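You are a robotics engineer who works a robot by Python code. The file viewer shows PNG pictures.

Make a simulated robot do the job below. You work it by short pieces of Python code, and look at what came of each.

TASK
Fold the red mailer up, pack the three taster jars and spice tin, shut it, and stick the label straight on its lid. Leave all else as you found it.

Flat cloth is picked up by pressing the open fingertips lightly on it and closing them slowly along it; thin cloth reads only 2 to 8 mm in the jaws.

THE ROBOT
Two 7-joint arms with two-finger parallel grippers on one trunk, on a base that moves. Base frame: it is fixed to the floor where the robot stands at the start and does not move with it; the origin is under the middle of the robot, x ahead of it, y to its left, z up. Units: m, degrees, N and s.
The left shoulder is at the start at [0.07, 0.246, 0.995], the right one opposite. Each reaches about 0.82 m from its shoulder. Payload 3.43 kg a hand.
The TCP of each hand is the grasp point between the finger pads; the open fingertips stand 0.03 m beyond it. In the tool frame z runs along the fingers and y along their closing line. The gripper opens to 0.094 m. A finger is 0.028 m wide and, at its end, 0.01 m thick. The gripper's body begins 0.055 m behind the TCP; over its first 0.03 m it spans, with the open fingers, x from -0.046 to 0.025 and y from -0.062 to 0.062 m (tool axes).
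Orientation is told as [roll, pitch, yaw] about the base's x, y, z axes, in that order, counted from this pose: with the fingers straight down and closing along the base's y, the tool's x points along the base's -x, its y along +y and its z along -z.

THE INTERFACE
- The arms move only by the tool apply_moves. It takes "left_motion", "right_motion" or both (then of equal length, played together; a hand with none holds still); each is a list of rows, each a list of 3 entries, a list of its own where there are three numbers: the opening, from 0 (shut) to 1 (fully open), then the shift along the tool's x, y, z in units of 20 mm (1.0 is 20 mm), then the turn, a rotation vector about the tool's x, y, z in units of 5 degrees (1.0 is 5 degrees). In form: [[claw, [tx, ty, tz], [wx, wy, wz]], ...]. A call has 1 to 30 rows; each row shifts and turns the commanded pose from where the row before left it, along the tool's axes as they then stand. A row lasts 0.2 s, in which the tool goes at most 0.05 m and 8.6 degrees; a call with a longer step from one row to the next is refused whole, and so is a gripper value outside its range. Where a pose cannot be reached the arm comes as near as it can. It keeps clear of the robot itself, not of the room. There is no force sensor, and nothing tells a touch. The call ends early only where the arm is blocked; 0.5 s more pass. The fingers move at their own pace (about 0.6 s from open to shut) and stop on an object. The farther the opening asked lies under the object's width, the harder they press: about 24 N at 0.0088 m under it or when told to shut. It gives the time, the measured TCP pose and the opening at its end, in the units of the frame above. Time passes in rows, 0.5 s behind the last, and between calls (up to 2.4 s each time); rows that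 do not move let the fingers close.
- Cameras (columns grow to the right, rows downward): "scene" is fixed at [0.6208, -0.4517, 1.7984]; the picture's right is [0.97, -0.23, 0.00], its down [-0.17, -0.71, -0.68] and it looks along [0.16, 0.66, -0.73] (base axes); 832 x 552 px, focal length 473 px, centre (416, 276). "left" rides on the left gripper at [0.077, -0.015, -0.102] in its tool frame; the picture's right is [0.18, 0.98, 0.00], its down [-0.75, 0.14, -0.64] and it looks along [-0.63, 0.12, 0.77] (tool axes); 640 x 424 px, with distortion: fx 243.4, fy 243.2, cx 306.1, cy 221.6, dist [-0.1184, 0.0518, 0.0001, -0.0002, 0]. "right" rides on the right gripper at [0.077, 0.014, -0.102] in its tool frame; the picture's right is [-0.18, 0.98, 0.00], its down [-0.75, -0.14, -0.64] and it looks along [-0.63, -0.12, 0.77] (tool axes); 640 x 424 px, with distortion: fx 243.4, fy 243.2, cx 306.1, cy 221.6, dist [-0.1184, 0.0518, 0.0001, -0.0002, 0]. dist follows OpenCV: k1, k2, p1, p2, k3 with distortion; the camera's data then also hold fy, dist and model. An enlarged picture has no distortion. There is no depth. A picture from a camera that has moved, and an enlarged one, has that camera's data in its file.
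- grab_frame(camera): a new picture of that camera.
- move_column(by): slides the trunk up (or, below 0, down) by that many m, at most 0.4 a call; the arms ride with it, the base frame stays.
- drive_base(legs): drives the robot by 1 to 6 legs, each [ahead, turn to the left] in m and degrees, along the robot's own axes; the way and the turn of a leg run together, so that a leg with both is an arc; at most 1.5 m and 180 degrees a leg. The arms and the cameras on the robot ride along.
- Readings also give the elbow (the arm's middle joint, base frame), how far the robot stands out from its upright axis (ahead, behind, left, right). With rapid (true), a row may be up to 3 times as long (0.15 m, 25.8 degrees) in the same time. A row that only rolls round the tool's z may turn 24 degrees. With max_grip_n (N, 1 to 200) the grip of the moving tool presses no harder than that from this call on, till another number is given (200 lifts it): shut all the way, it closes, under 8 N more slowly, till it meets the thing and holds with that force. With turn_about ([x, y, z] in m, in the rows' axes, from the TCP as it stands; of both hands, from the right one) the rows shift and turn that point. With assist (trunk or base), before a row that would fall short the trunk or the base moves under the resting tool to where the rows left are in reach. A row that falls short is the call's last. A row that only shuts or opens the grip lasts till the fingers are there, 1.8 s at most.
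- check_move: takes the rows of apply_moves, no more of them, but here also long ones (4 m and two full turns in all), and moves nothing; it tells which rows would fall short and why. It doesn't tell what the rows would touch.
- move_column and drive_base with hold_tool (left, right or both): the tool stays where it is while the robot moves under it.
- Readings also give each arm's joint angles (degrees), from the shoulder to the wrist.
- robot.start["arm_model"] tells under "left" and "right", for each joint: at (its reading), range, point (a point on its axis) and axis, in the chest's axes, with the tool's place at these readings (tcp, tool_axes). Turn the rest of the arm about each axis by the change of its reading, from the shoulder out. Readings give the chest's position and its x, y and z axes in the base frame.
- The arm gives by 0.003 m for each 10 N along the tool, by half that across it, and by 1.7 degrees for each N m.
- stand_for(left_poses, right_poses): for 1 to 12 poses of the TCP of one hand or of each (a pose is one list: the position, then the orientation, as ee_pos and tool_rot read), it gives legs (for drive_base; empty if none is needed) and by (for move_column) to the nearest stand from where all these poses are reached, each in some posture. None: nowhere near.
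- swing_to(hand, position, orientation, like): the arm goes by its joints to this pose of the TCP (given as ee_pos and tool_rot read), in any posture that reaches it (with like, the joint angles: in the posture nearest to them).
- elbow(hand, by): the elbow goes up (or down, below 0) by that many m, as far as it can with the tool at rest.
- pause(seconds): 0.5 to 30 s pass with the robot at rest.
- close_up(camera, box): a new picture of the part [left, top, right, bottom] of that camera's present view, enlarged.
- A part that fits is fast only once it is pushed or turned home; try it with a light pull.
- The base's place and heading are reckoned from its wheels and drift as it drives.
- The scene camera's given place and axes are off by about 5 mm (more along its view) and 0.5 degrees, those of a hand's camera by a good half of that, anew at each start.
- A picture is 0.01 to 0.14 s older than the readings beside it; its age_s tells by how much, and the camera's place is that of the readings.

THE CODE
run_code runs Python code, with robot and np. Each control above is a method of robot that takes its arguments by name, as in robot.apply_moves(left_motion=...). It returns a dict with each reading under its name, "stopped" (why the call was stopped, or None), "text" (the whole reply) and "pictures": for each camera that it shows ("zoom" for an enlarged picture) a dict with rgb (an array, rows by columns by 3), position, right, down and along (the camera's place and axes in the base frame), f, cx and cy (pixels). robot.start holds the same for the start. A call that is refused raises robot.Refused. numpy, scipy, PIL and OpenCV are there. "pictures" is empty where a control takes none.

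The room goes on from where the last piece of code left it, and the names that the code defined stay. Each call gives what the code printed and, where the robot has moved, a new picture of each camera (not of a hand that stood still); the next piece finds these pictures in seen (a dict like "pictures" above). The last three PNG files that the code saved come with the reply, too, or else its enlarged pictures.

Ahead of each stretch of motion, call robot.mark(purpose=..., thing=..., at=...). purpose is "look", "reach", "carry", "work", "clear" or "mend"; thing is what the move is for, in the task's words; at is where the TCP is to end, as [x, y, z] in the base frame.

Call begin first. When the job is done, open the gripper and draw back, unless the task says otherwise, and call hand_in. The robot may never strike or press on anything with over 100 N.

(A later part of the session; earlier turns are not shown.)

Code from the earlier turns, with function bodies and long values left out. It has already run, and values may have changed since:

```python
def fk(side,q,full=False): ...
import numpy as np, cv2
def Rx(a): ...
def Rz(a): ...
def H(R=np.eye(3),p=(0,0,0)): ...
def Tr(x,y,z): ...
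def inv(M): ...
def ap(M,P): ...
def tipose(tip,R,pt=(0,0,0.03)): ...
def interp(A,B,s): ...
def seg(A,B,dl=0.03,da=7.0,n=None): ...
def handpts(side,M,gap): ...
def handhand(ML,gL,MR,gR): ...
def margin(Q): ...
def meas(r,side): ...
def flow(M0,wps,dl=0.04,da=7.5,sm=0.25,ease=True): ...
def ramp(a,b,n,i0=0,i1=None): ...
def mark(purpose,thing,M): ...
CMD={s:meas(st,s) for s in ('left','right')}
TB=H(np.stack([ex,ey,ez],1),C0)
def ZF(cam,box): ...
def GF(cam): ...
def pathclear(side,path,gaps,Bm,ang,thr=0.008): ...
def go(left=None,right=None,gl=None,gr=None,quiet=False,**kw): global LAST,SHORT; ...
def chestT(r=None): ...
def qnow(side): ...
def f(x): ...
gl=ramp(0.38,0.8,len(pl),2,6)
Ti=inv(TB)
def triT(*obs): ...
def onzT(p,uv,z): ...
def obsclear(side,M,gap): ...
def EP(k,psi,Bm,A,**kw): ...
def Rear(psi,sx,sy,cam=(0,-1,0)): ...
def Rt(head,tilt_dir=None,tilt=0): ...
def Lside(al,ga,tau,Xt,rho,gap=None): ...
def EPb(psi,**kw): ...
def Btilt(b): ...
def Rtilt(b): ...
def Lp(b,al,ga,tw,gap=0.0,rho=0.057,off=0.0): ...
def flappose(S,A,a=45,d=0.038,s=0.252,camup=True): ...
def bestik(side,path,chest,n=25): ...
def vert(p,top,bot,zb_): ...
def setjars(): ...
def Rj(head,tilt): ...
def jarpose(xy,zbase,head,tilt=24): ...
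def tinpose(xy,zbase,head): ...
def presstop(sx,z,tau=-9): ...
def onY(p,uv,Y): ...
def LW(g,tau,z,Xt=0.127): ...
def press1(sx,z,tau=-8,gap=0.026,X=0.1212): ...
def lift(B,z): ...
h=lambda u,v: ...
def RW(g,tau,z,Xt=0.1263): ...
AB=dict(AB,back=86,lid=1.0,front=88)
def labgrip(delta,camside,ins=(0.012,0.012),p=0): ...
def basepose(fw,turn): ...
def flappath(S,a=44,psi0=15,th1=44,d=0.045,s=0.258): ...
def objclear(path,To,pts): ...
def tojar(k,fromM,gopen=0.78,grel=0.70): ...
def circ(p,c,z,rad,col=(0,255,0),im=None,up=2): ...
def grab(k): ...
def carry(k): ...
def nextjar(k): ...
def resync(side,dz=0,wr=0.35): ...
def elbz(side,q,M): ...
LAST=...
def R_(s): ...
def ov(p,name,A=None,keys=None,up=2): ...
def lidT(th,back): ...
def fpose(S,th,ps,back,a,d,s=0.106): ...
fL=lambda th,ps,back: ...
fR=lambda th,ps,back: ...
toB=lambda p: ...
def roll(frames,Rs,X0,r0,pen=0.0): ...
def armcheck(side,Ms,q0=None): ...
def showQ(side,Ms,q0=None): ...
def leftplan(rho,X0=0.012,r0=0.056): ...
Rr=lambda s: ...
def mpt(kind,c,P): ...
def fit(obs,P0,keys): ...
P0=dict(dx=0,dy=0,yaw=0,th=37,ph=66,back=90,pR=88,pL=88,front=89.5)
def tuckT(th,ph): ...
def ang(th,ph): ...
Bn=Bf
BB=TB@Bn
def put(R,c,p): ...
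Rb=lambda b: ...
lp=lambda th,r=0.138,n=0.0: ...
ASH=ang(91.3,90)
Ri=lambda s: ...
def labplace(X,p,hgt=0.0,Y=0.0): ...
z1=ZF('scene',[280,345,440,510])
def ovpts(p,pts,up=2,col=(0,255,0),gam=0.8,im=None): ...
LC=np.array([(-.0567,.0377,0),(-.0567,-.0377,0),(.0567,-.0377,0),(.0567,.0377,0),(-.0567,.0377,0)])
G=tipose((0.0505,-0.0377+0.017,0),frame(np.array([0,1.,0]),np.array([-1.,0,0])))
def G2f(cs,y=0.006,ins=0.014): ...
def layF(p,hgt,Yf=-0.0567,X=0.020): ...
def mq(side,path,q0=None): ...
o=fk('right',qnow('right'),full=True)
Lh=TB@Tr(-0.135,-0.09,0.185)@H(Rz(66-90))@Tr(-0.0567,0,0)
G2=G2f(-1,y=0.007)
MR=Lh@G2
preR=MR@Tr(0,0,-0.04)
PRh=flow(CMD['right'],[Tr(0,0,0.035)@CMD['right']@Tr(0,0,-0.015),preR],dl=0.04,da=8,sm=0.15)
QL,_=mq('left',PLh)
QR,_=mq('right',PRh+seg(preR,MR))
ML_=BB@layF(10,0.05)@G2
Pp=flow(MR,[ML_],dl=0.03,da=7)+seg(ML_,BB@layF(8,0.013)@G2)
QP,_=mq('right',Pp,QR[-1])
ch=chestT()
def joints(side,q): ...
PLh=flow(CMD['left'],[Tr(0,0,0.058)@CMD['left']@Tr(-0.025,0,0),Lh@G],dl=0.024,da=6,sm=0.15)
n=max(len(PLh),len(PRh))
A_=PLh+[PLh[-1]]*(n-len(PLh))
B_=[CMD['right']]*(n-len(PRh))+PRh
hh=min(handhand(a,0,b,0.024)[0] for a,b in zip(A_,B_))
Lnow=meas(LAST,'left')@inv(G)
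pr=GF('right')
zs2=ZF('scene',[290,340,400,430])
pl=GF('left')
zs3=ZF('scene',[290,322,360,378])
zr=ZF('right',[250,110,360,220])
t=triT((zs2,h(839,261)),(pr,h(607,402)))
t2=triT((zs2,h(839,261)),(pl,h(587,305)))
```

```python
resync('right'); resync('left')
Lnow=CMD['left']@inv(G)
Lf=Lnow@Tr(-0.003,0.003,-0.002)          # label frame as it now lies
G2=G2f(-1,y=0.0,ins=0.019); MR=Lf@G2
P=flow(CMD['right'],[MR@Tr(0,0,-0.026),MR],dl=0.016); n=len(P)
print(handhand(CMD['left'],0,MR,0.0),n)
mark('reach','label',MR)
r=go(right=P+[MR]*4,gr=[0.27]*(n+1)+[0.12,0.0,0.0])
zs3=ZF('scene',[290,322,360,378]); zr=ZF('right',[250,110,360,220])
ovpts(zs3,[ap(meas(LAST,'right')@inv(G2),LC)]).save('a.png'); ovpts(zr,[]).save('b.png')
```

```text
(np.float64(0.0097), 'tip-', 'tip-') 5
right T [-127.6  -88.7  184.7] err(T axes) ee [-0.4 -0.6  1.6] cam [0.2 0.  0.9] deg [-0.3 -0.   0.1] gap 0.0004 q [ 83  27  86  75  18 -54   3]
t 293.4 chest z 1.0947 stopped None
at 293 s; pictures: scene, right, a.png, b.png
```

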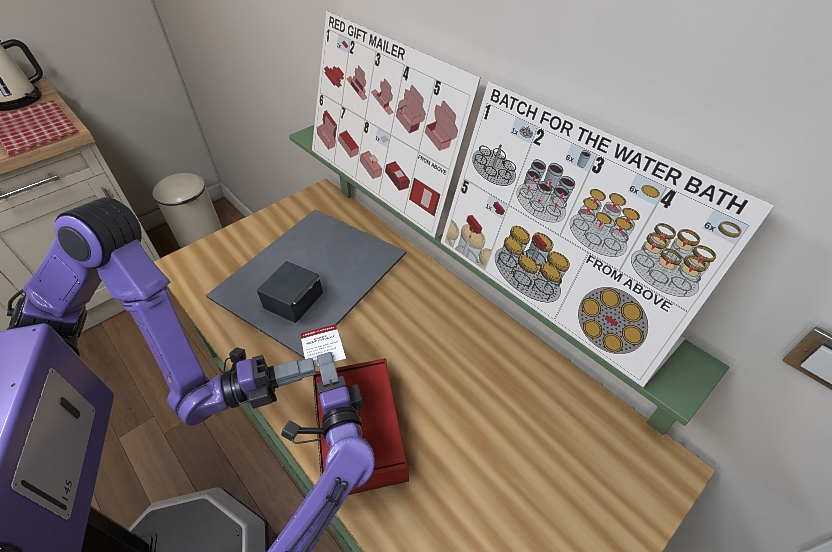

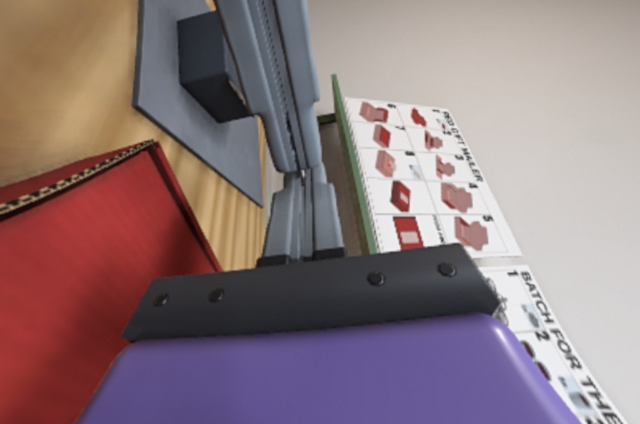

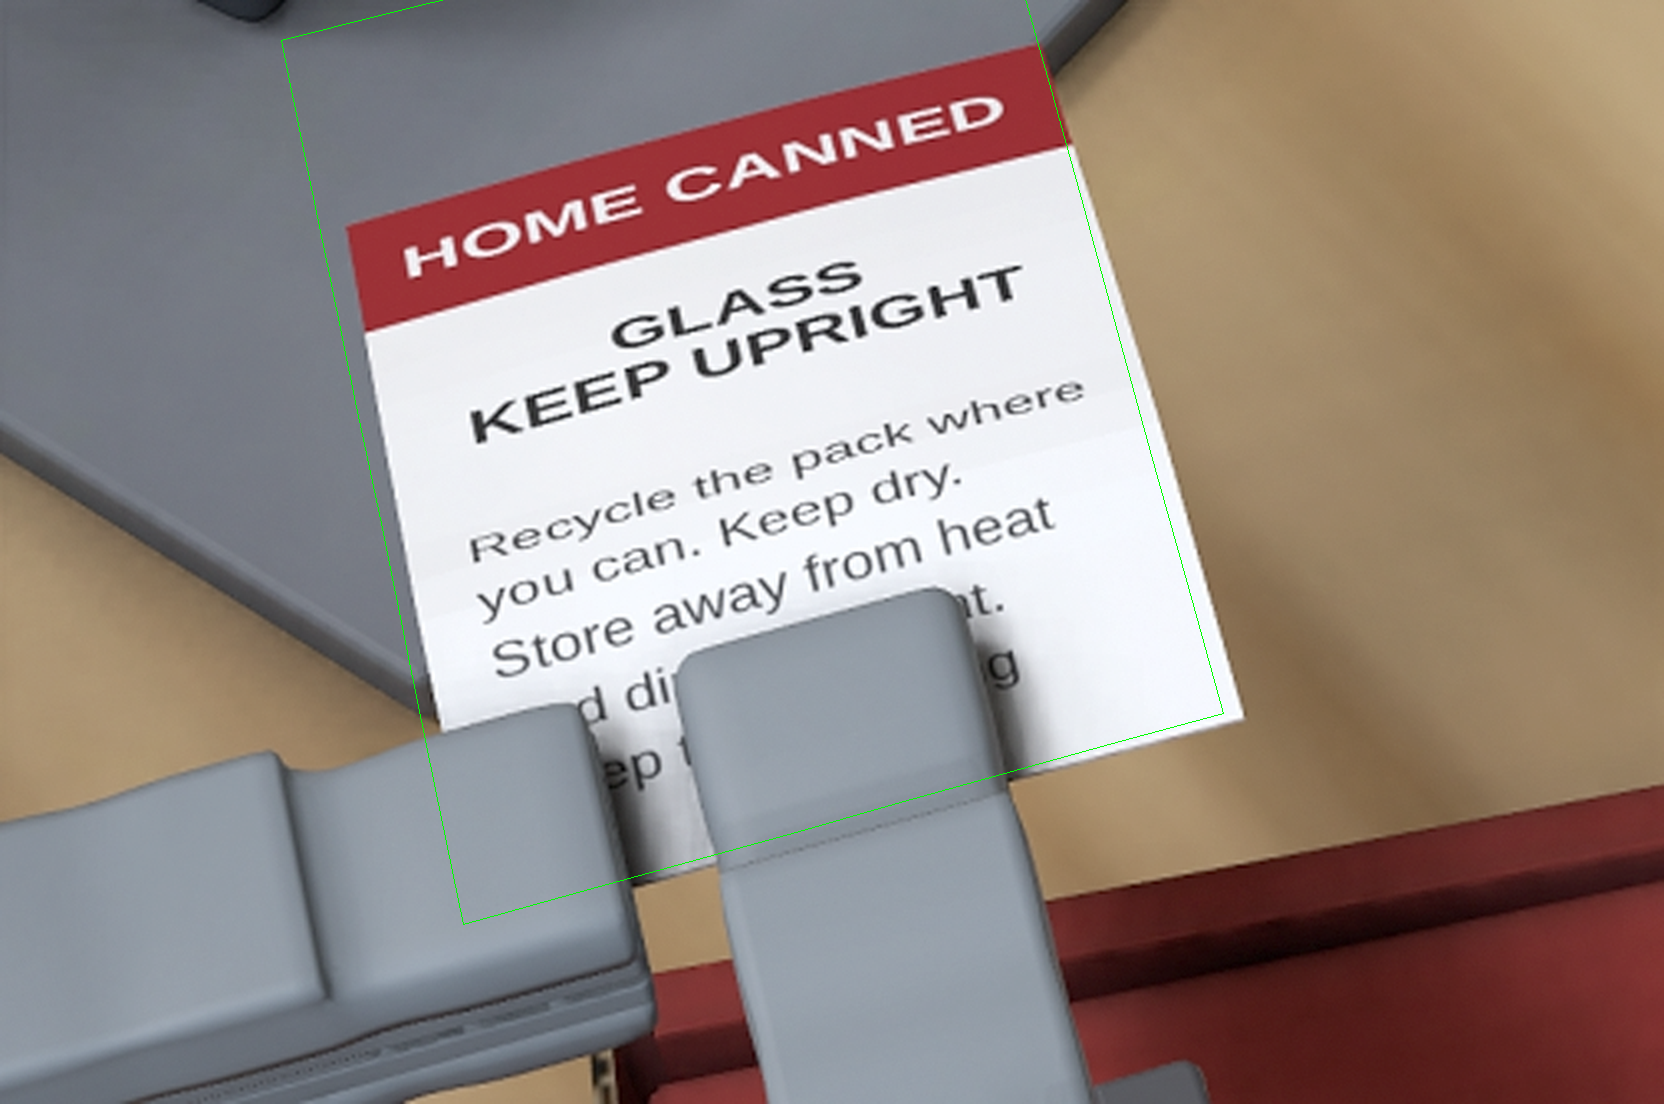

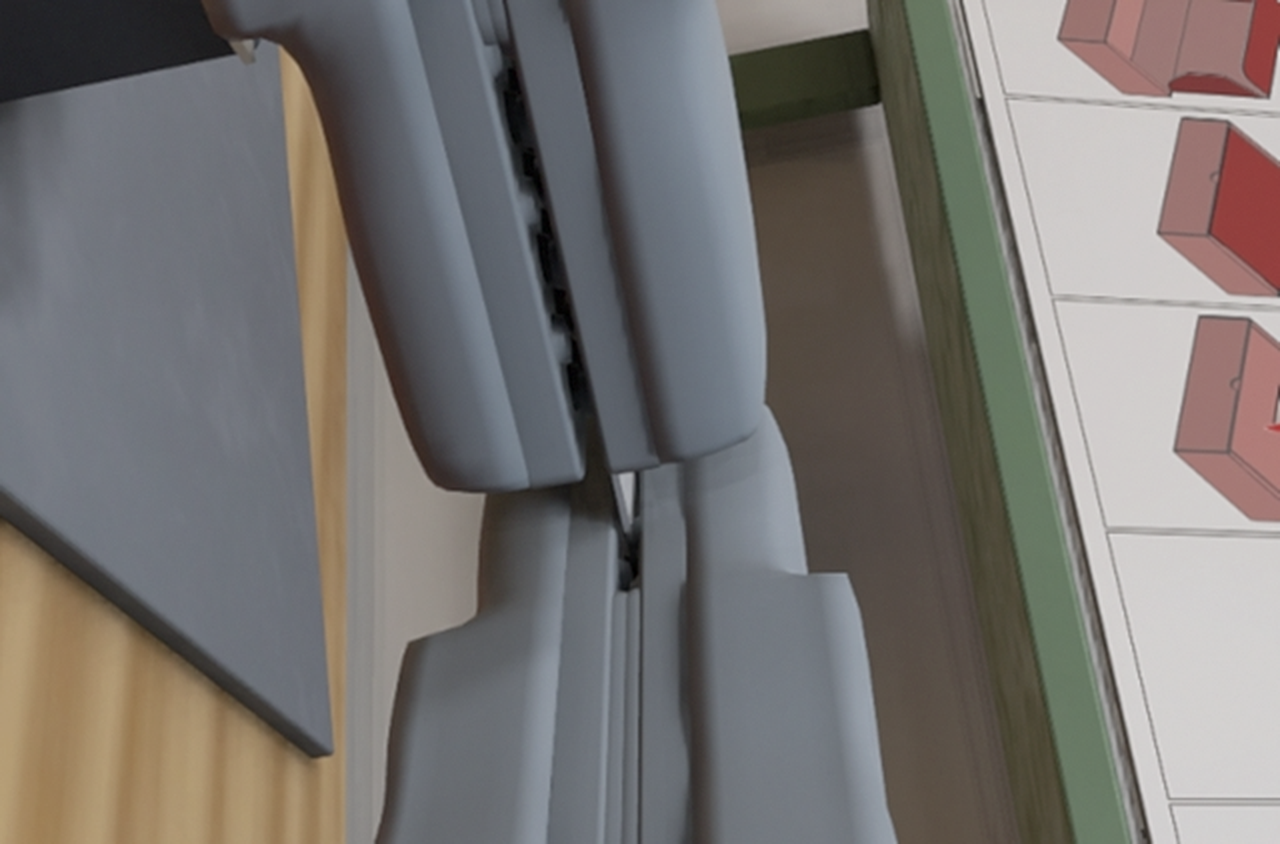

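```python
obs=[(z1,h(631,1031),'box',(123.8,-80.1,-2.3)),(z1,h(583,941),'box',(123.8,-80.1,72)),(z1,h(1007,89),'box',(-123.8,80.1,73)),(z1,h(526,179),'box',(-123.8,-80.1,72.5)),
 (z1,h(537,215),'lid',(-111.8,155,-1.1)),(z1,h(598,903),'lid',(111.8,155,-1.1)),(z1,h(1003,122),'lid',(-111.8,0,-1.1))]
Pf,Bf=fit(obs,dict(P0,th=91.3,ph=90,back=90),['dx','dy','yaw','back'])
Bn=Bf; BB=TB@Bn; Bi=inv(BB); print(np.degrees(np.arctan2(Bn[1,0],Bn[0,0])))
ASH=dict(AB,back=90,lid=91.3,tuck=90,duL=90,duR=90)
G2=Tr(0,-0.0015,0)@G2f(-1,y=0.0,ins=0.0195)
def lay(p,hgt,Yf=-0.0545,X=0.020,yaw=0): return BB@Tr(X,Yf,0.069+hgt)@H(Rz(yaw))@H(Rx(-p))@Tr(0,0.0567,0)@H(Rz(-90))@G2
def Rsq(head,pit): return Rj(head,90-pit)@Rz(90)
def sq(X,Y,z,head=10,pit=48):
    "lower finger's back edge at (X,Y,z) in the box frame"
    R=Rsq(head,pit); c=np.array([0,-0.008,0.028]); return BB@put(R,c,(X,Y,z+0.002))
print(Rsq(10,48).round(2))
resync('right'); resync('left'); cL=CMD['left']; cR=CMD['right']
SB=sq(-0.055,0.040,0.115)
RB=lambda hd,pit: Rsq(hd,pit)
w=[cL@Tr(0,0,-0.030),BB@tipose((-0.150,-0.105,0.195),RB(88,25)),BB@tipose((-0.175,-0.04,0.185),RB(60,50)),BB@tipose((-0.125,0.03,0.15),RB(28,54)),SB]
PL_=[cL]*2+flow(cL,w,dl=0.035,da=8,sm=0.15)
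PR_=flow(cR,[Tr(0,0,0.012)@interp(cR,lay(4,0.054),0.5),lay(4,0.054)],dl=0.03,da=7.3,sm=0.15)
PR_=[cR]*5+PR_; n=max(len(PL_),len(PR_)); print(len(PL_),len(PR_))
PL_=PL_+[PL_[-1]]*(n-len(PL_)); PR_=PR_+[PR_[-1]]*(n-len(PR_))
QL,eL=mq('left',PL_+[sq(-0.008,0.038,0.07),sq(0.02,0.038,0.07),sq(0.048,0.038,0.07),sq(0.048,0.0,0.07),sq(0.02,0,0.07),sq(-0.008,0,0.07),sq(-0.008,-0.038,0.07),sq(0.02,-0.038,0.07),sq(0.048,-0.038,0.07)]); QR,eR=mq('right',PR_)
print(margin(QL).round(),eL[1],margin(QR).round(),eR[1]); print(QL[::3].round())
def segd(a,b,c,d):
    s=np.linspace(0,1,15)[:,None]; A=a+(b-a)*s; B=c+(d-c)*s; return np.linalg.norm(A[:,None]-B[None],axis=2).min()
def armarm(qL,ML,qR,MR):
    jl=joints('left',qL); jr=joints('right',qR); tl=ap(Ti@ML,(0,0,-0.08)); tr=ap(Ti@MR,(0,0,-0.08))
    return min(segd(a,b,c,d) for a,b in ((jl[3],jl[5]),(jl[5],tl)) for c,d in ((jr[3],jr[5]),(jr[5],tr)))
LP=np.array([(x,y,-max(0,0.019-x)*0.42) for x in np.linspace(-.052,.0567,8) for y in (-.0377,-.02,0,.02,.0377)])
def labclear(ML,gap,MR):
    Pl_=ap(MR@inv(G2),LP); return min(np.linalg.norm(v[:,None]-Pl_[None],axis=2).min() for v in handpts('left',ML,gap).values())
print('armarm',[round(armarm(a,b,c,d),2) for a,b,c,d in zip(QL,PL_,QR,PR_)])
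print('hh',[round(float(handhand(a,0.015,b,0)[0]),3) for a,b in zip(PL_,PR_)])
print('label',[round(float(labclear(a,0.015,b)),3) for a,b in zip(PL_,PR_)])
pathclear('left',PL_,0.1,Bn,ASH,0.02); pathclear('right',PR_,0.0,Bn,ASH,0.02); print(min(obsclear('left',m,0.015) for m in PL_))
```

```text
{'dx': -0.5, 'dy': 0.7, 'yaw': -0.0, 'back': 92.0}
[[-1.1, 1.2], [1.8, 1.0], [0.4, -1.3], [-0.4, -0.4], [-0.2, -0.3], [-0.8, 0.1], [0.9, -1.2]]
-30.058435075879164
[[-0.17  0.73  0.66]
 [ 0.98  0.13  0.12]
 [-0.    0.67 -0.74]]
18 20
[  0.  17. 110.   0.   1.  56.  70.] 0.010523832736072412 [ 87.  41.  32.  25.  96.  68. 124.] 0.0001729069724800384
[[ 143.   -5.   35.  130. -112. -105.  100.]
 [ 149.    3.   36.  140. -116.  -97.   94.]
 [ 170.   26.   18.  144. -135.  -44.   52.]
 [ 170.   12.    4.  125. -124.    9.    4.]
 [ 154.    5.    0.  102. -145.   40.   -4.]
 [ 136.    5.    7.   78. -159.   59.  -17.]
 [ 127.    4.   13.   67. -163.   65.  -25.]
 [ 120.   -3.   16.   64. -158.   57.  -20.]
 [ 127.   -0.   18.   78. -154.   49.  -22.]
 [ 132.    3.   20.   90. -151.   43.  -23.]]
armarm [np.float64(0.16), np.float64(0.16), np.float64(0.18), np.float64(0.2), np.float64(0.22), np.float64(0.24), np.float64(0.25), np.float64(0.25), np.float64(0.26), np.float64(0.26), np.float64(0.27), np.float64(0.27), np.float64(0.26), np.float64(0.26), np.float64(0.26), np.float64(0.25), np.float64(0.24), np.float64(0.23), np.float64(0.23), np.float64(0.23)]
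hh [0.009, 0.009, 0.026, 0.038, 0.043, 0.062, 0.073, 0.075, 0.081, 0.09, 0.098, 0.095, 0.093, 0.093, 0.095, 0.083, 0.072, 0.069, 0.072, 0.074]
label [0.008, 0.008, 0.009, 0.017, 0.018, 0.028, 0.035, 0.035, 0.039, 0.046, 0.053, 0.048, 0.044, 0.042, 0.04, 0.028, 0.014, 0.015, 0.027, 0.034]
(0.118, 'cam', 'shelf')
at 293 s; pictures: none, as the robot has not moved
```

```python
def sq(X,Y,z,head=15,pit=58):
    R=Rsq(head,pit); c=np.array([0,-0.008,0.028]); return BB@put(R,c,(X,Y,z+0.002))
WIPE=[sq(-0.008,0.038,0.07),sq(0.02,0.038,0.07),sq(0.048,0.038,0.07),sq(0.048,0.0,0.07),sq(0.02,0,0.07),sq(-0.008,0,0.07),sq(-0.008,-0.038,0.07),sq(0.02,-0.038,0.07),sq(0.048,-0.038,0.07)]
SB=sq(-0.062,0.040,0.118)
for var in range(3):
    w=[[cL@Tr(0,0,-0.026),BB@tipose((-0.125,-0.075,0.222),RB(98,22)),BB@tipose((-0.150,-0.01,0.215),RB(88,58)),BB@tipose((-0.125,0.04,0.165),RB(50,68)),SB],
       [cL@Tr(0,0,-0.026),BB@tipose((-0.125,-0.070,0.215),RB(100,20)),BB@tipose((-0.150,0.0,0.195),RB(88,58)),BB@tipose((-0.120,0.045,0.150),RB(50,68)),SB],
       [cL@Tr(0,0,-0.026),BB@tipose((-0.135,-0.075,0.215),RB(102,20)),BB@tipose((-0.175,-0.01,0.195),RB(92,58)),BB@tipose((-0.135,0.045,0.150),RB(52,70)),SB]][var]
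    PL_=[cL]*2+flow(cL,w,dl=0.035,da=8,sm=0.15)
    PR_=[cR]*5+flow(cR,[Tr(0,0,0.012)@interp(cR,lay(4,0.054),0.5),lay(4,0.054)],dl=0.03,da=7.3,sm=0.15); n=max(len(PL_),len(PR_)); print('var',var,len(PL_),len(PR_))
    PL_=PL_+[PL_[-1]]*(n-len(PL_)); PR_=PR_+[PR_[-1]]*(n-len(PR_))
    QL,eL=mq('left',PL_+WIPE); QR,eR=mq('right',PR_)
    print(margin(QL).round(),eL[1],np.abs(np.diff(QL,axis=0)).max().round(),QL[n-1].round(),QL[-1].round())
    print('armarm',min(round(armarm(a,b,c,d),2) for a,b,c,d in zip(QL,PL_,QR,PR_)),'hh',min(round(float(handhand(a,0.015,b,0)[0]),3) for a,b in list(zip(PL_,PR_))[3:]))
    print('label',[round(float(labclear(a,0.015,b)),3) for a,b in zip(PL_,PR_)])
    if var==2: keep=(PL_,PR_)
```

```text
var 0 21 20
[10. 18. 75.  6. 50. 57. 55.] 0.00018299146707512445 19.0 [ 105.   28.   72.   68.  -31.  -72. -117.] [ 107.   23.   65.   86.  -44.  -52. -103.]
armarm 0.16 hh 0.025
label [0.008, 0.008, 0.007, 0.006, 0.01, 0.025, 0.032, 0.037, 0.043, 0.052, 0.055, 0.051, 0.05, 0.052, 0.056, 0.059, 0.058, 0.056, 0.053, 0.045, 0.038]
var 1 21 20
[13. 18. 75.  8. 51. 57. 56.] 0.00019696464596726538 19.0 [ 104.   28.   72.   68.  -32.  -72. -116.] [ 107.   23.   66.   86.  -45.  -52. -102.]
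armarm 0.16 hh 0.023
label [0.008, 0.008, 0.007, 0.003, 0.01, 0.018, 0.022, 0.025, 0.031, 0.036, 0.04, 0.036, 0.034, 0.037, 0.043, 0.047, 0.048, 0.049, 0.049, 0.044, 0.038]
var 2 21 20
[12. 18. 75.  7. 52. 57. 56.] 0.00013570397586860788 19.0 [ 104.   28.   72.   68.  -32.  -72. -116.] [ 107.   23.   66.   86.  -45.  -52. -102.]
armarm 0.16 hh 0.025
label [0.008, 0.008, 0.007, 0.004, 0.011, 0.025, 0.027, 0.031, 0.039, 0.043, 0.044, 0.041, 0.042, 0.046, 0.051, 0.053, 0.053, 0.053, 0.052, 0.044, 0.038]
at 293 s; pictures: none, as the robot has not moved
```

```python
b1=cL@Tr(0,0,-0.010); b2=Tr(0,0,0.002)@cL@Tr(0.002,0,-0.027)
w=[BB@tipose((-0.122,-0.080,0.222),RB(99,22)),BB@tipose((-0.150,-0.01,0.215),RB(88,58)),BB@tipose((-0.125,0.04,0.165),RB(50,68)),SB]
PL_=[cL,cL,b1,b2]+flow(b2,w,dl=0.035,da=8.2,sm=0.15)
PR_=[cR]*6+flow(cR,[Tr(0,0,0.012)@interp(cR,lay(4,0.054),0.5),lay(4,0.054)],dl=0.03,da=7.0,sm=0.15); n=max(len(PL_),len(PR_)); print(len(PL_),len(PR_))
PL_=PL_+[PL_[-1]]*(n-len(PL_)); PR_=PR_+[PR_[-1]]*(n-len(PR_))
QL,eL=mq('left',PL_+WIPE); QR,eR=mq('right',PR_)
lc=[round(float(labclear(a,0.015,b)),3) for a,b in zip(PL_,PR_)]
print(margin(QL).round(),eL[1],margin(QR).round(),lc)
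assert margin(QL).min()>2 and eL[1]<0.001 and min(lc[3:])>0.012 and min(handhand(a,0.015,b,0)[0] for a,b in list(zip(PL_,PR_))[3:])>0.02
mark('carry','label',PR_[-1])
gl=[0.17]*7+ramp(0.17,0.0,n-7,0,4)
r=go(left=PL_,right=PR_,gl=gl,gr=0.0)
Lr=meas(LAST,'right')@inv(G2)
zs3=ZF('scene',[300,365,420,475]); zr=ZF('right',[170,40,430,250]); pl=GF('left')
TARGET=ap(BB@Tr(0.020,0,0.0705)@H(Rz(-90)),LC)
ovpts(zs3,[TARGET]).save('a.png'); ovpts(zr,[TARGET]).save('b.png'); ovpts(pl,[TARGET]).save('c.png')
```

```text
22 21
[11. 17. 74.  6. 52. 55. 56.] 0.00018122115467336514 [ 87.  41.  32.  25.  96.  68. 124.] [0.008, 0.008, 0.008, 0.015, 0.011, 0.008, 0.021, 0.029, 0.034, 0.041, 0.049, 0.056, 0.053, 0.052, 0.054, 0.058, 0.061, 0.06, 0.057, 0.054, 0.045, 0.038]
Traceback (most recent call last):
  File "code213", line 9, in <module>
    assert margin(QL).min()>2 and eL[1]<0.001 and min(lc[3:])>0.012 and min(handhand(a,0.015,b,0)[0] for a,b in list(zip(PL_,PR_))[3:])>0.02
           ^^^^^^^^^^^^^^^^^^^^^^^^^^^^^^^^^^^^^^^^^^^^^^^^^^^^^^^^^^^^^^^^^^^^^^^^^^^^^^^^^^^^^^^^^^^^^^^^^^^^^^^^^^^^^^^^^^^^^^^^^^^^^^^^^
AssertionError
at 293 s; pictures: none, as the robot has not moved
```

```python
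print(ap(Bi@b2,(0,0,0.03)),ap(Bi@cL,(0,0,0.03)))
b2=Tr(0,0,0.003)@cL@Tr(0,0,-0.029)
w=[BB@tipose((-0.115,-0.086,0.236),RB(99,20)),BB@tipose((-0.150,-0.012,0.222),RB(88,58)),BB@tipose((-0.125,0.04,0.165),RB(50,68)),SB]
PL_=[cL,cL,b1,b2]+flow(b2,w,dl=0.036,da=8.2,sm=0.15)
PR_=[cR]*6+flow(cR,[Tr(0,0,0.008)@interp(cR,lay(4,0.054),0.5),lay(4,0.054)],dl=0.03,da=7.0,sm=0.15); n=max(len(PL_),len(PR_)); print(len(PL_),len(PR_))
PL_=PL_+[PL_[-1]]*(n-len(PL_)); PR_=PR_+[PR_[-1]]*(n-len(PR_))
QL,eL=mq('left',PL_+WIPE); QR,eR=mq('right',PR_)
lc=[round(float(labclear(a,0.015,b)),3) for a,b in zip(PL_,PR_)]
print(margin(QL).round(),eL[1],margin(QR).round(),lc)
assert margin(QL).min()>2 and eL[1]<0.001 and min(lc[3:])>0.012 and min(handhand(a,0.015,b,0)[0] for a,b in list(zip(PL_,PR_))[3:])>0.02
mark('carry','label',PR_[-1])
gl=[0.17]*7+ramp(0.17,0.0,n-7,0,4)
r=go(left=PL_,right=PR_,gl=gl,gr=0.0)
Lr=meas(LAST,'right')@inv(G2)
zs3=ZF('scene',[300,365,420,475]); zr=ZF('right',[170,40,430,250]); pl=GF('left')
TARGET=ap(BB@Tr(0.020,0,0.0705)@H(Rz(-90)),LC)
ovpts(zs3,[TARGET]).save('a.png'); ovpts(zr,[TARGET]).save('b.png'); ovpts(pl,[TARGET]).save('c.png')
```

```text
[-0.063  -0.0933  0.1874] [-0.0639 -0.0662  0.1853]
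22 21
[10. 17. 73.  6. 52. 54. 56.] 0.00019433045170792163 [ 87.  40.  31.  26.  96.  69. 124.] [0.008, 0.008, 0.008, 0.017, 0.013, 0.018, 0.034, 0.041, 0.044, 0.051, 0.058, 0.065, 0.061, 0.058, 0.059, 0.061, 0.063, 0.061, 0.058, 0.054, 0.045, 0.038]
left T [-101.4  -10.4  147.8] err(T axes) ee [ 0.6 -0.  -0.2] cam [ 2.6  1.2 -0.2] deg [ 0.  -0.  -0.1] gap 0.0 q [ 102   29   77   68  -35  -74 -115]
right T [ -77.8 -144.6  122.6] err(T axes) ee [ 0.6 -1.1 -1.1] cam [ 0.3  0.4 -1.1] deg [ 0.2  0.1 -0.3] gap 0.0007 q [ 37  18 113 113 -68  95 -47]
t 298.7 chest z 1.0974 stopped None
at 299 s; pictures: scene, right, left, a.png, b.png, c.png
```

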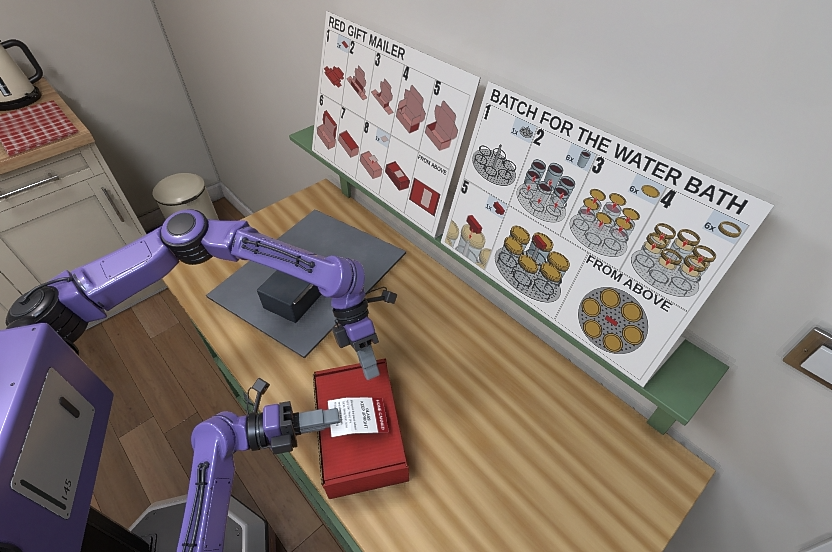

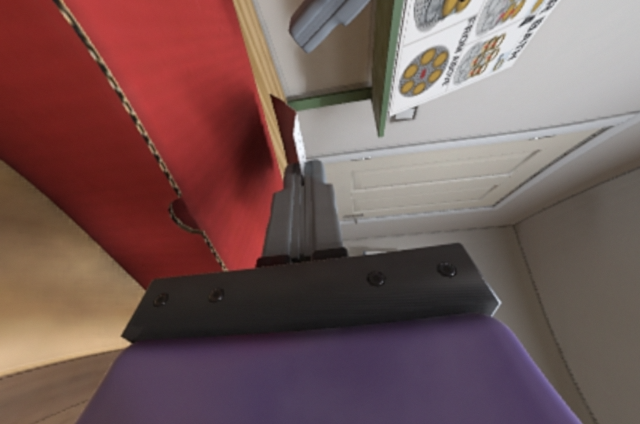

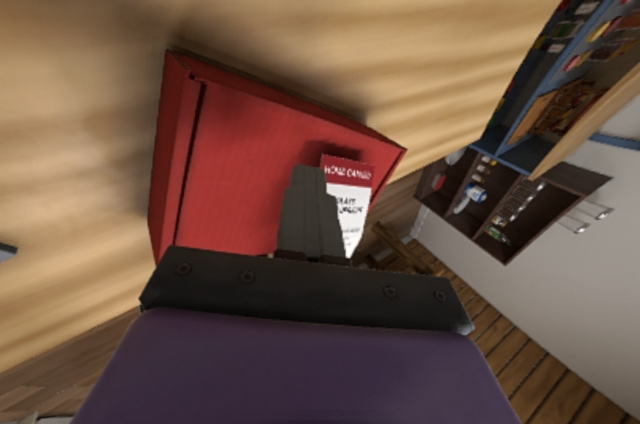

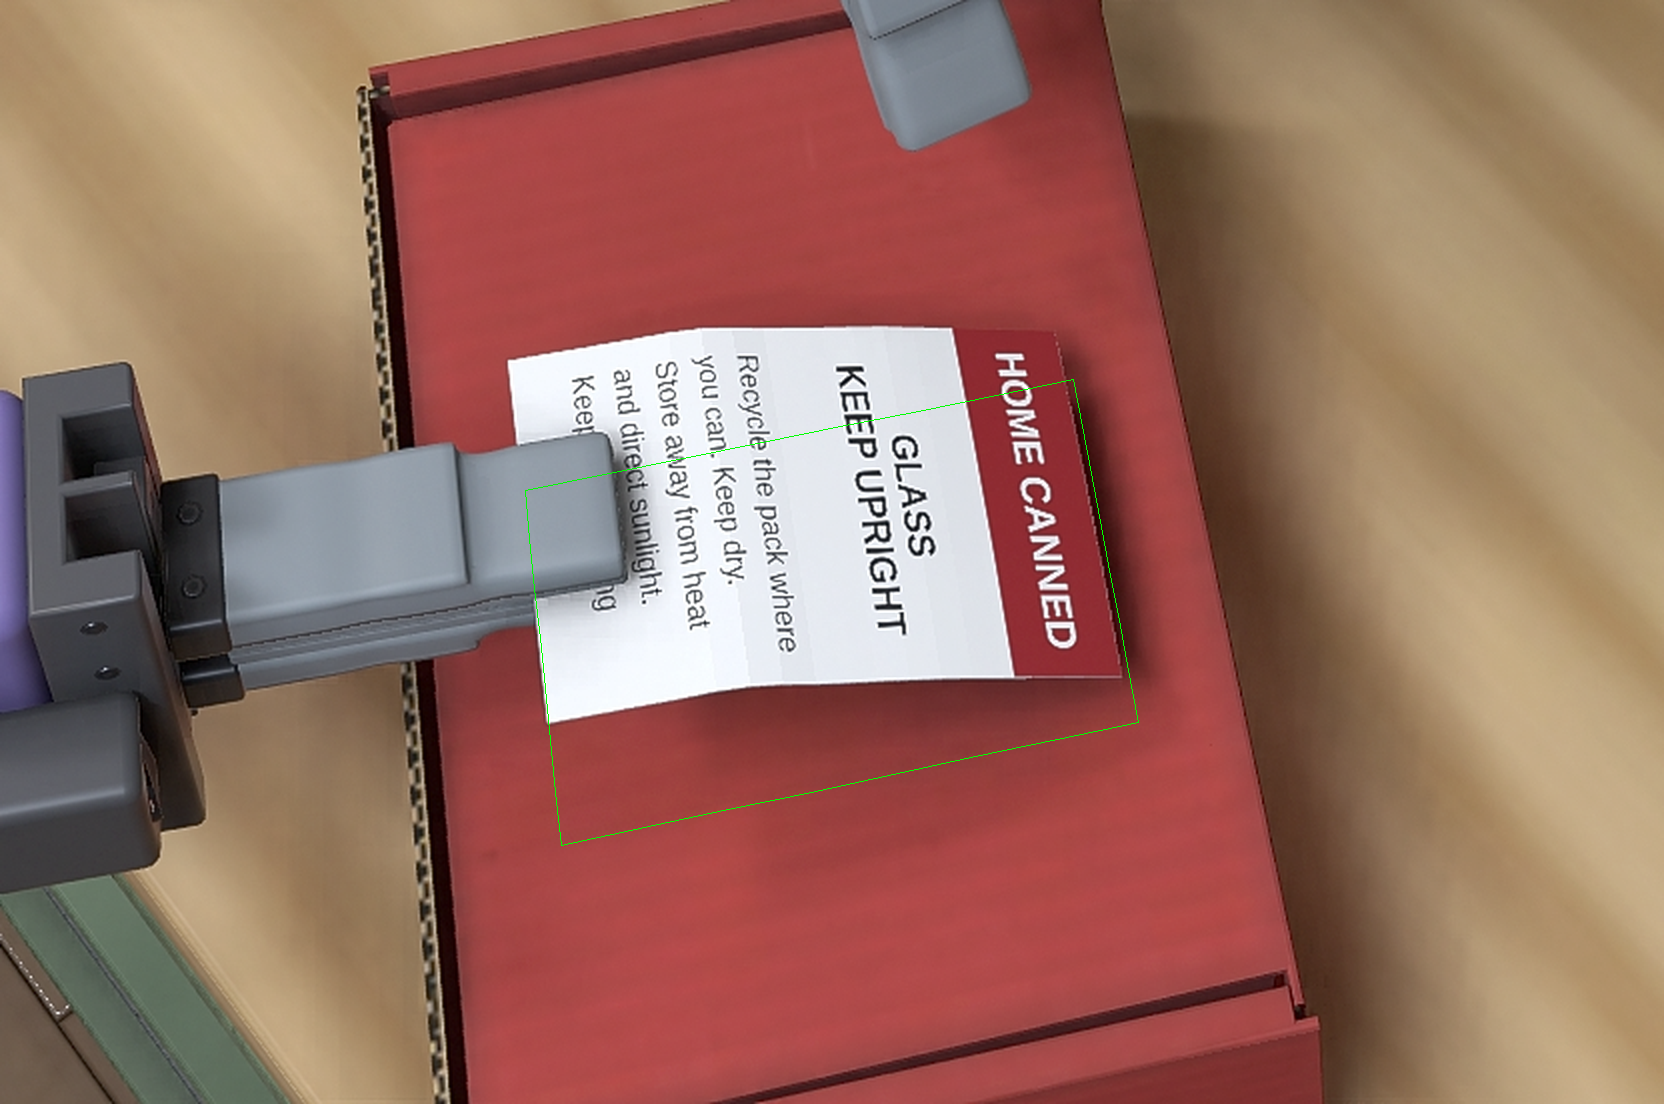

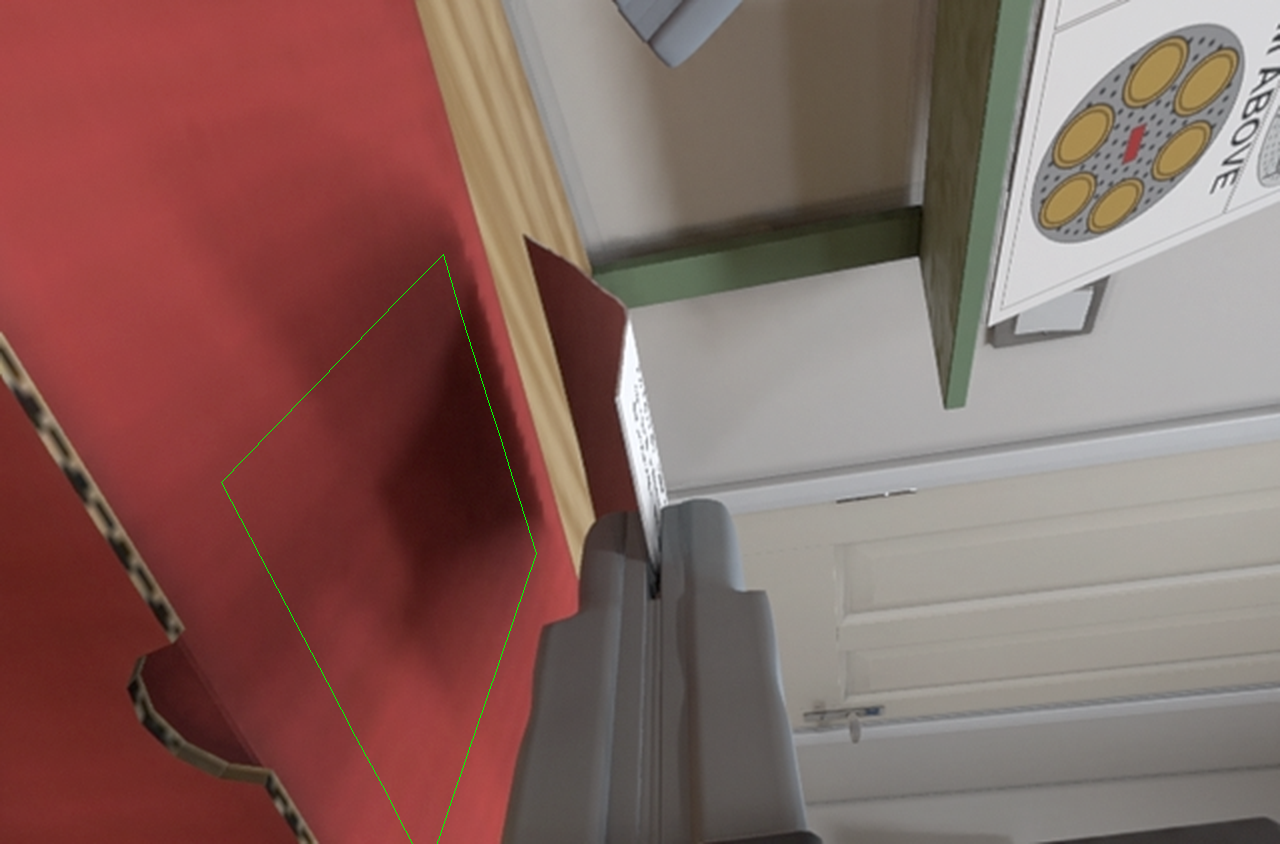

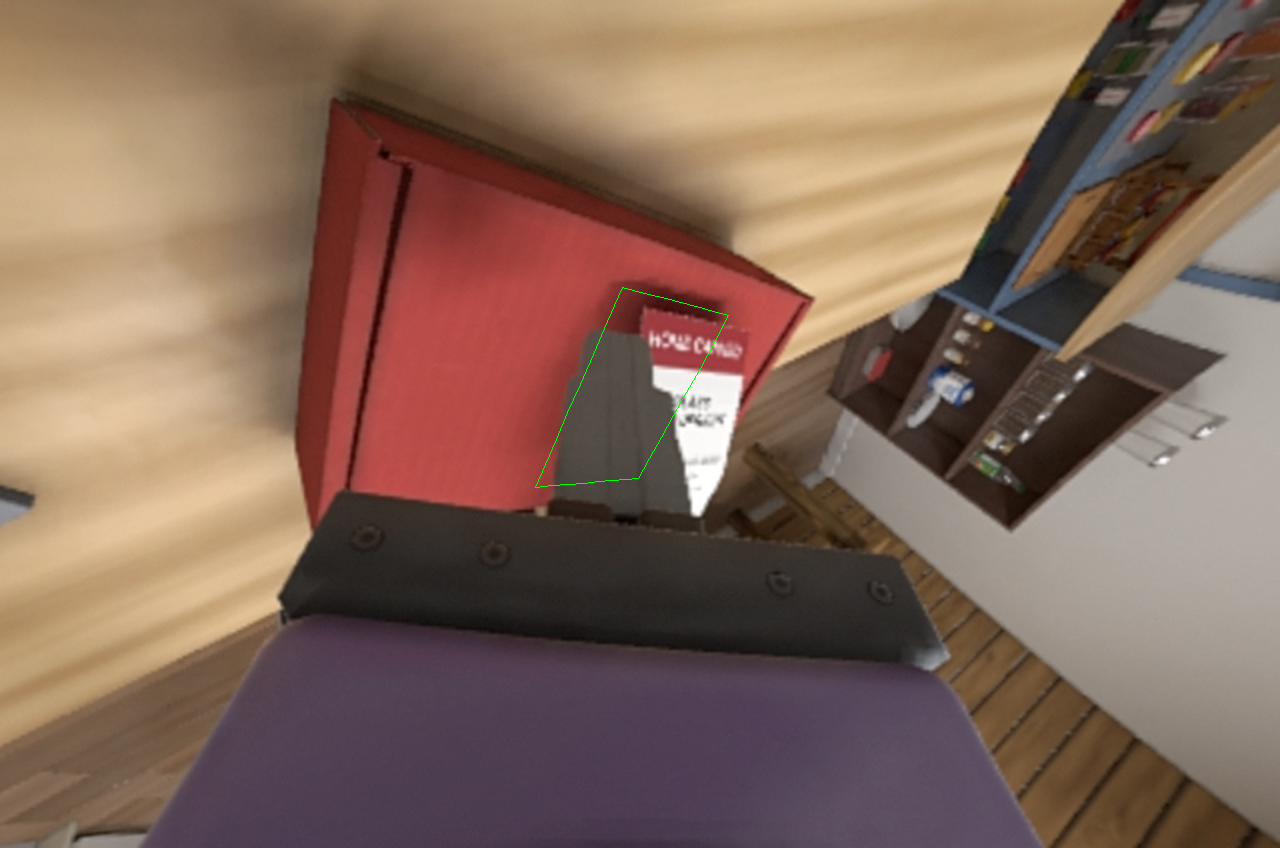

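```python
zl=ZF('left',[300,130,400,196])
HL=triT((zs3,h(1056,332)),(zr,h(525,236)),(pl,h(641,308))); HR=triT((zs3,h(1121,678)),(pl,h(750,331))); FL=triT((zs3,h(508,360)),(zr,h(617,400)))
for nm,t in (('HL',HL),('HR',HR),('FL',FL)): print(nm,toB(t[0]).round(1),round(float(t[1])*1000,1))
zf=toB(FL[0])[2]/1000; zh=(toB(HL[0])[2]+toB(HR[0])[2])/2000
c=[toB(onzT(zs3,h(*uv),z)) for uv,z in (((508,360),zf),((548,722),zf),((1056,332),zh),((1121,678),zh))]; print(np.round(c,1))
def hdg(a,b): return np.degrees(np.arctan2(b[1]-a[1],b[0]-a[0]))
print('foot edge',hdg(c[0],c[1]),'head edge',hdg(c[2],c[3]),'sides',hdg(c[0],c[2])-90,hdg(c[1],c[3])-90)
e=[toB(onzT(zs3,h(*uv),z)) for uv,z in (((362,92),0.0715),((437,1100),0.0715),((1104,8),0.072),((1304,1003),0.072),((390,123),0.0686),((466,1100),0.0686))]; print(np.round(e,1),hdg(e[0],e[1]),hdg(e[2],e[3]),hdg(e[4],e[5]))
print((ap(Bi@Lr,LC[:4])*1000).round(1))
ovpts(zl,[TARGET]).save('a.png')
```

```text
HL [-19.1  55.   89. ] 1.3
HR [56.2 55.6 87.6] 1.2
FL [-18.5 -52.6 122. ] 0.1
[[-18.6 -52.6 122. ]
 [ 57.  -52.  122. ]
 [-19.4  54.4  88.3]
 [ 56.3  54.4  88.3]]
foot edge 0.4671322557663989 head edge -0.0171979496216575 sides 0.44637131984042355 0.38095983112806664
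[[-118.3  -82.6   71.5]
 [ 101.5  -83.9   71.5]
 [-103.4   78.3   72. ]
 [ 119.2   77.3   72. ]
 [-111.1  -77.6   68.6]
 [ 101.5  -79.    68.6]] -0.3428335641997757 -0.25262277698916297 -0.3821560696176299
[[ 58.8  58.  114.3]
 [-16.6  58.  114.5]
 [-16.7 -55.1 122. ]
 [ 58.7 -55.2 121.8]]
at 299 s; pictures: a.png
```

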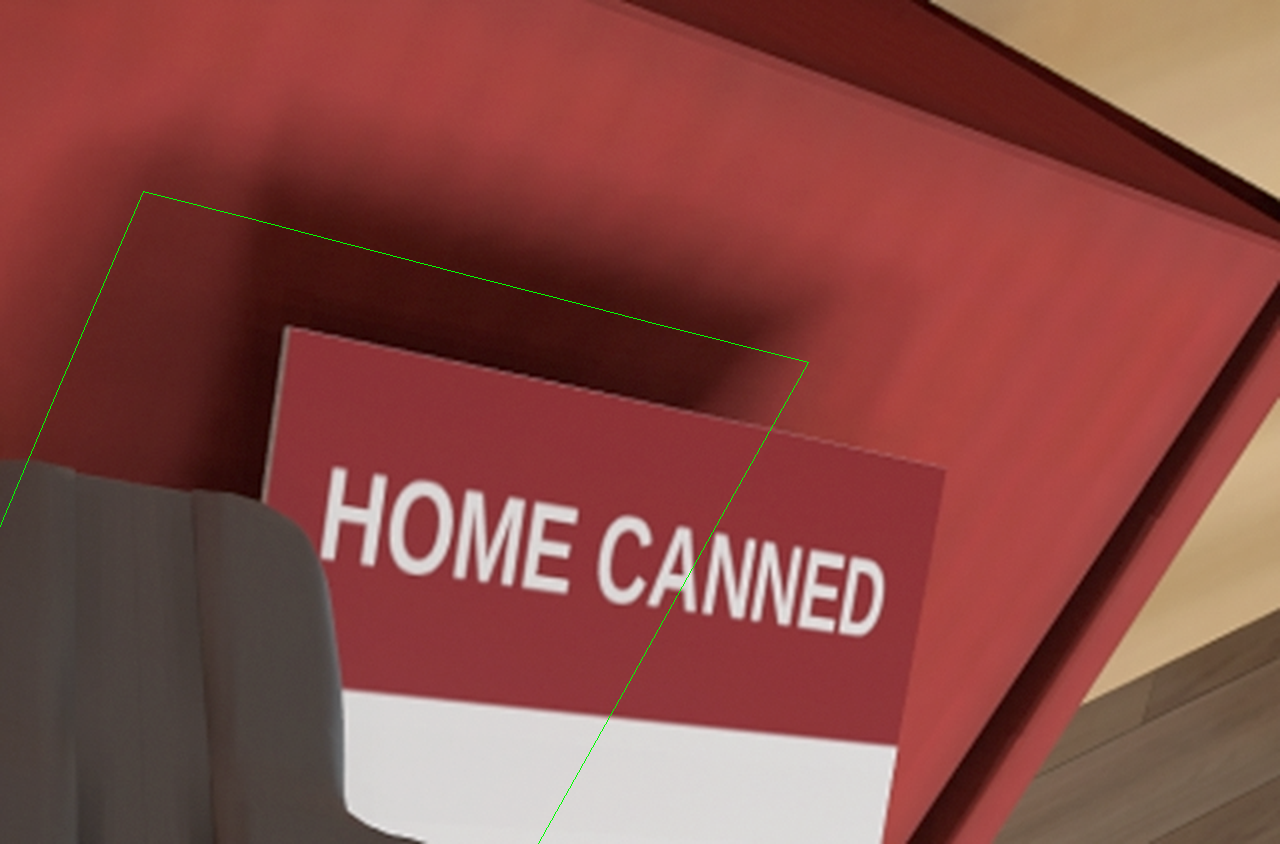

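```python
YW=-0.6
Pd=[lay(4,0.050,-0.0538,0.0205,YW*0.6),lay(4,0.044,-0.053,0.0207,YW),lay(4,0.0395,-0.053,0.0207,YW),lay(4.3,0.036,-0.0535,0.0207,YW),lay(5.5,0.032,-0.055,0.0207,YW),lay(7,0.028,-0.0563,0.0207,YW),lay(8.5,0.0245,-0.0572,0.0207,YW),lay(9.5,0.0225,-0.0577,0.0207,YW)]
resync('left')
Pl2=flow(CMD['left'],[sq(-0.030,0.040,0.100),sq(-0.006,0.039,0.086)],dl=0.014); Pl2=[CMD['left']]*(len(Pd)-len(Pl2))+Pl2; print(len(Pl2))
pathclear('right',Pd,0.0,Bn,ASH,0.012)
mark('carry','label',Pd[-1])
r=go(left=Pl2,right=Pd,gl=0.0,gr=0.0)
zs3=ZF('scene',[300,365,420,475]); zr=ZF('right',[170,40,430,250]); zl=ZF('left',[230,70,430,260])
ovpts(zs3,[TARGET]).save('a.png'); ovpts(zr,[TARGET]).save('b.png'); ovpts(zl,[TARGET]).save('c.png')
```

```text
8
  row 6 [('fin-', 'front', 9.0), ('tip-', 'lid', 11.3), ('fin-', 'lid', 11.4)] table 0.0475 body
  row 7 [('fin-', 'front', 7.2), ('tip-', 'lid', 8.9), ('fin-', 'lid', 9.8), ('fin-', 'tuck', 10.2)] table 0.046799999999999994 body
left T [-55.3 -40.2 116.8] err(T axes) ee [ 0.2 -0.4  0.4] cam [-0.4 -0.   1.1] deg [ 0.  -0.1 -0. ] gap 0.0 q [  99   22   75   66  -38  -68 -113]
right T [ -78.9 -146.9   91.8] err(T axes) ee [ 0.4 -0.8 -1.6] cam [ 0.4  1.3 -1.3] deg [ 0.   0.  -0.1] gap 0.0007 q [ 36  17 113 112 -66  97 -48]
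t 300.8 chest z 1.0957 stopped None
at 301 s; pictures: scene, right, left, a.png, b.png, c.png
```

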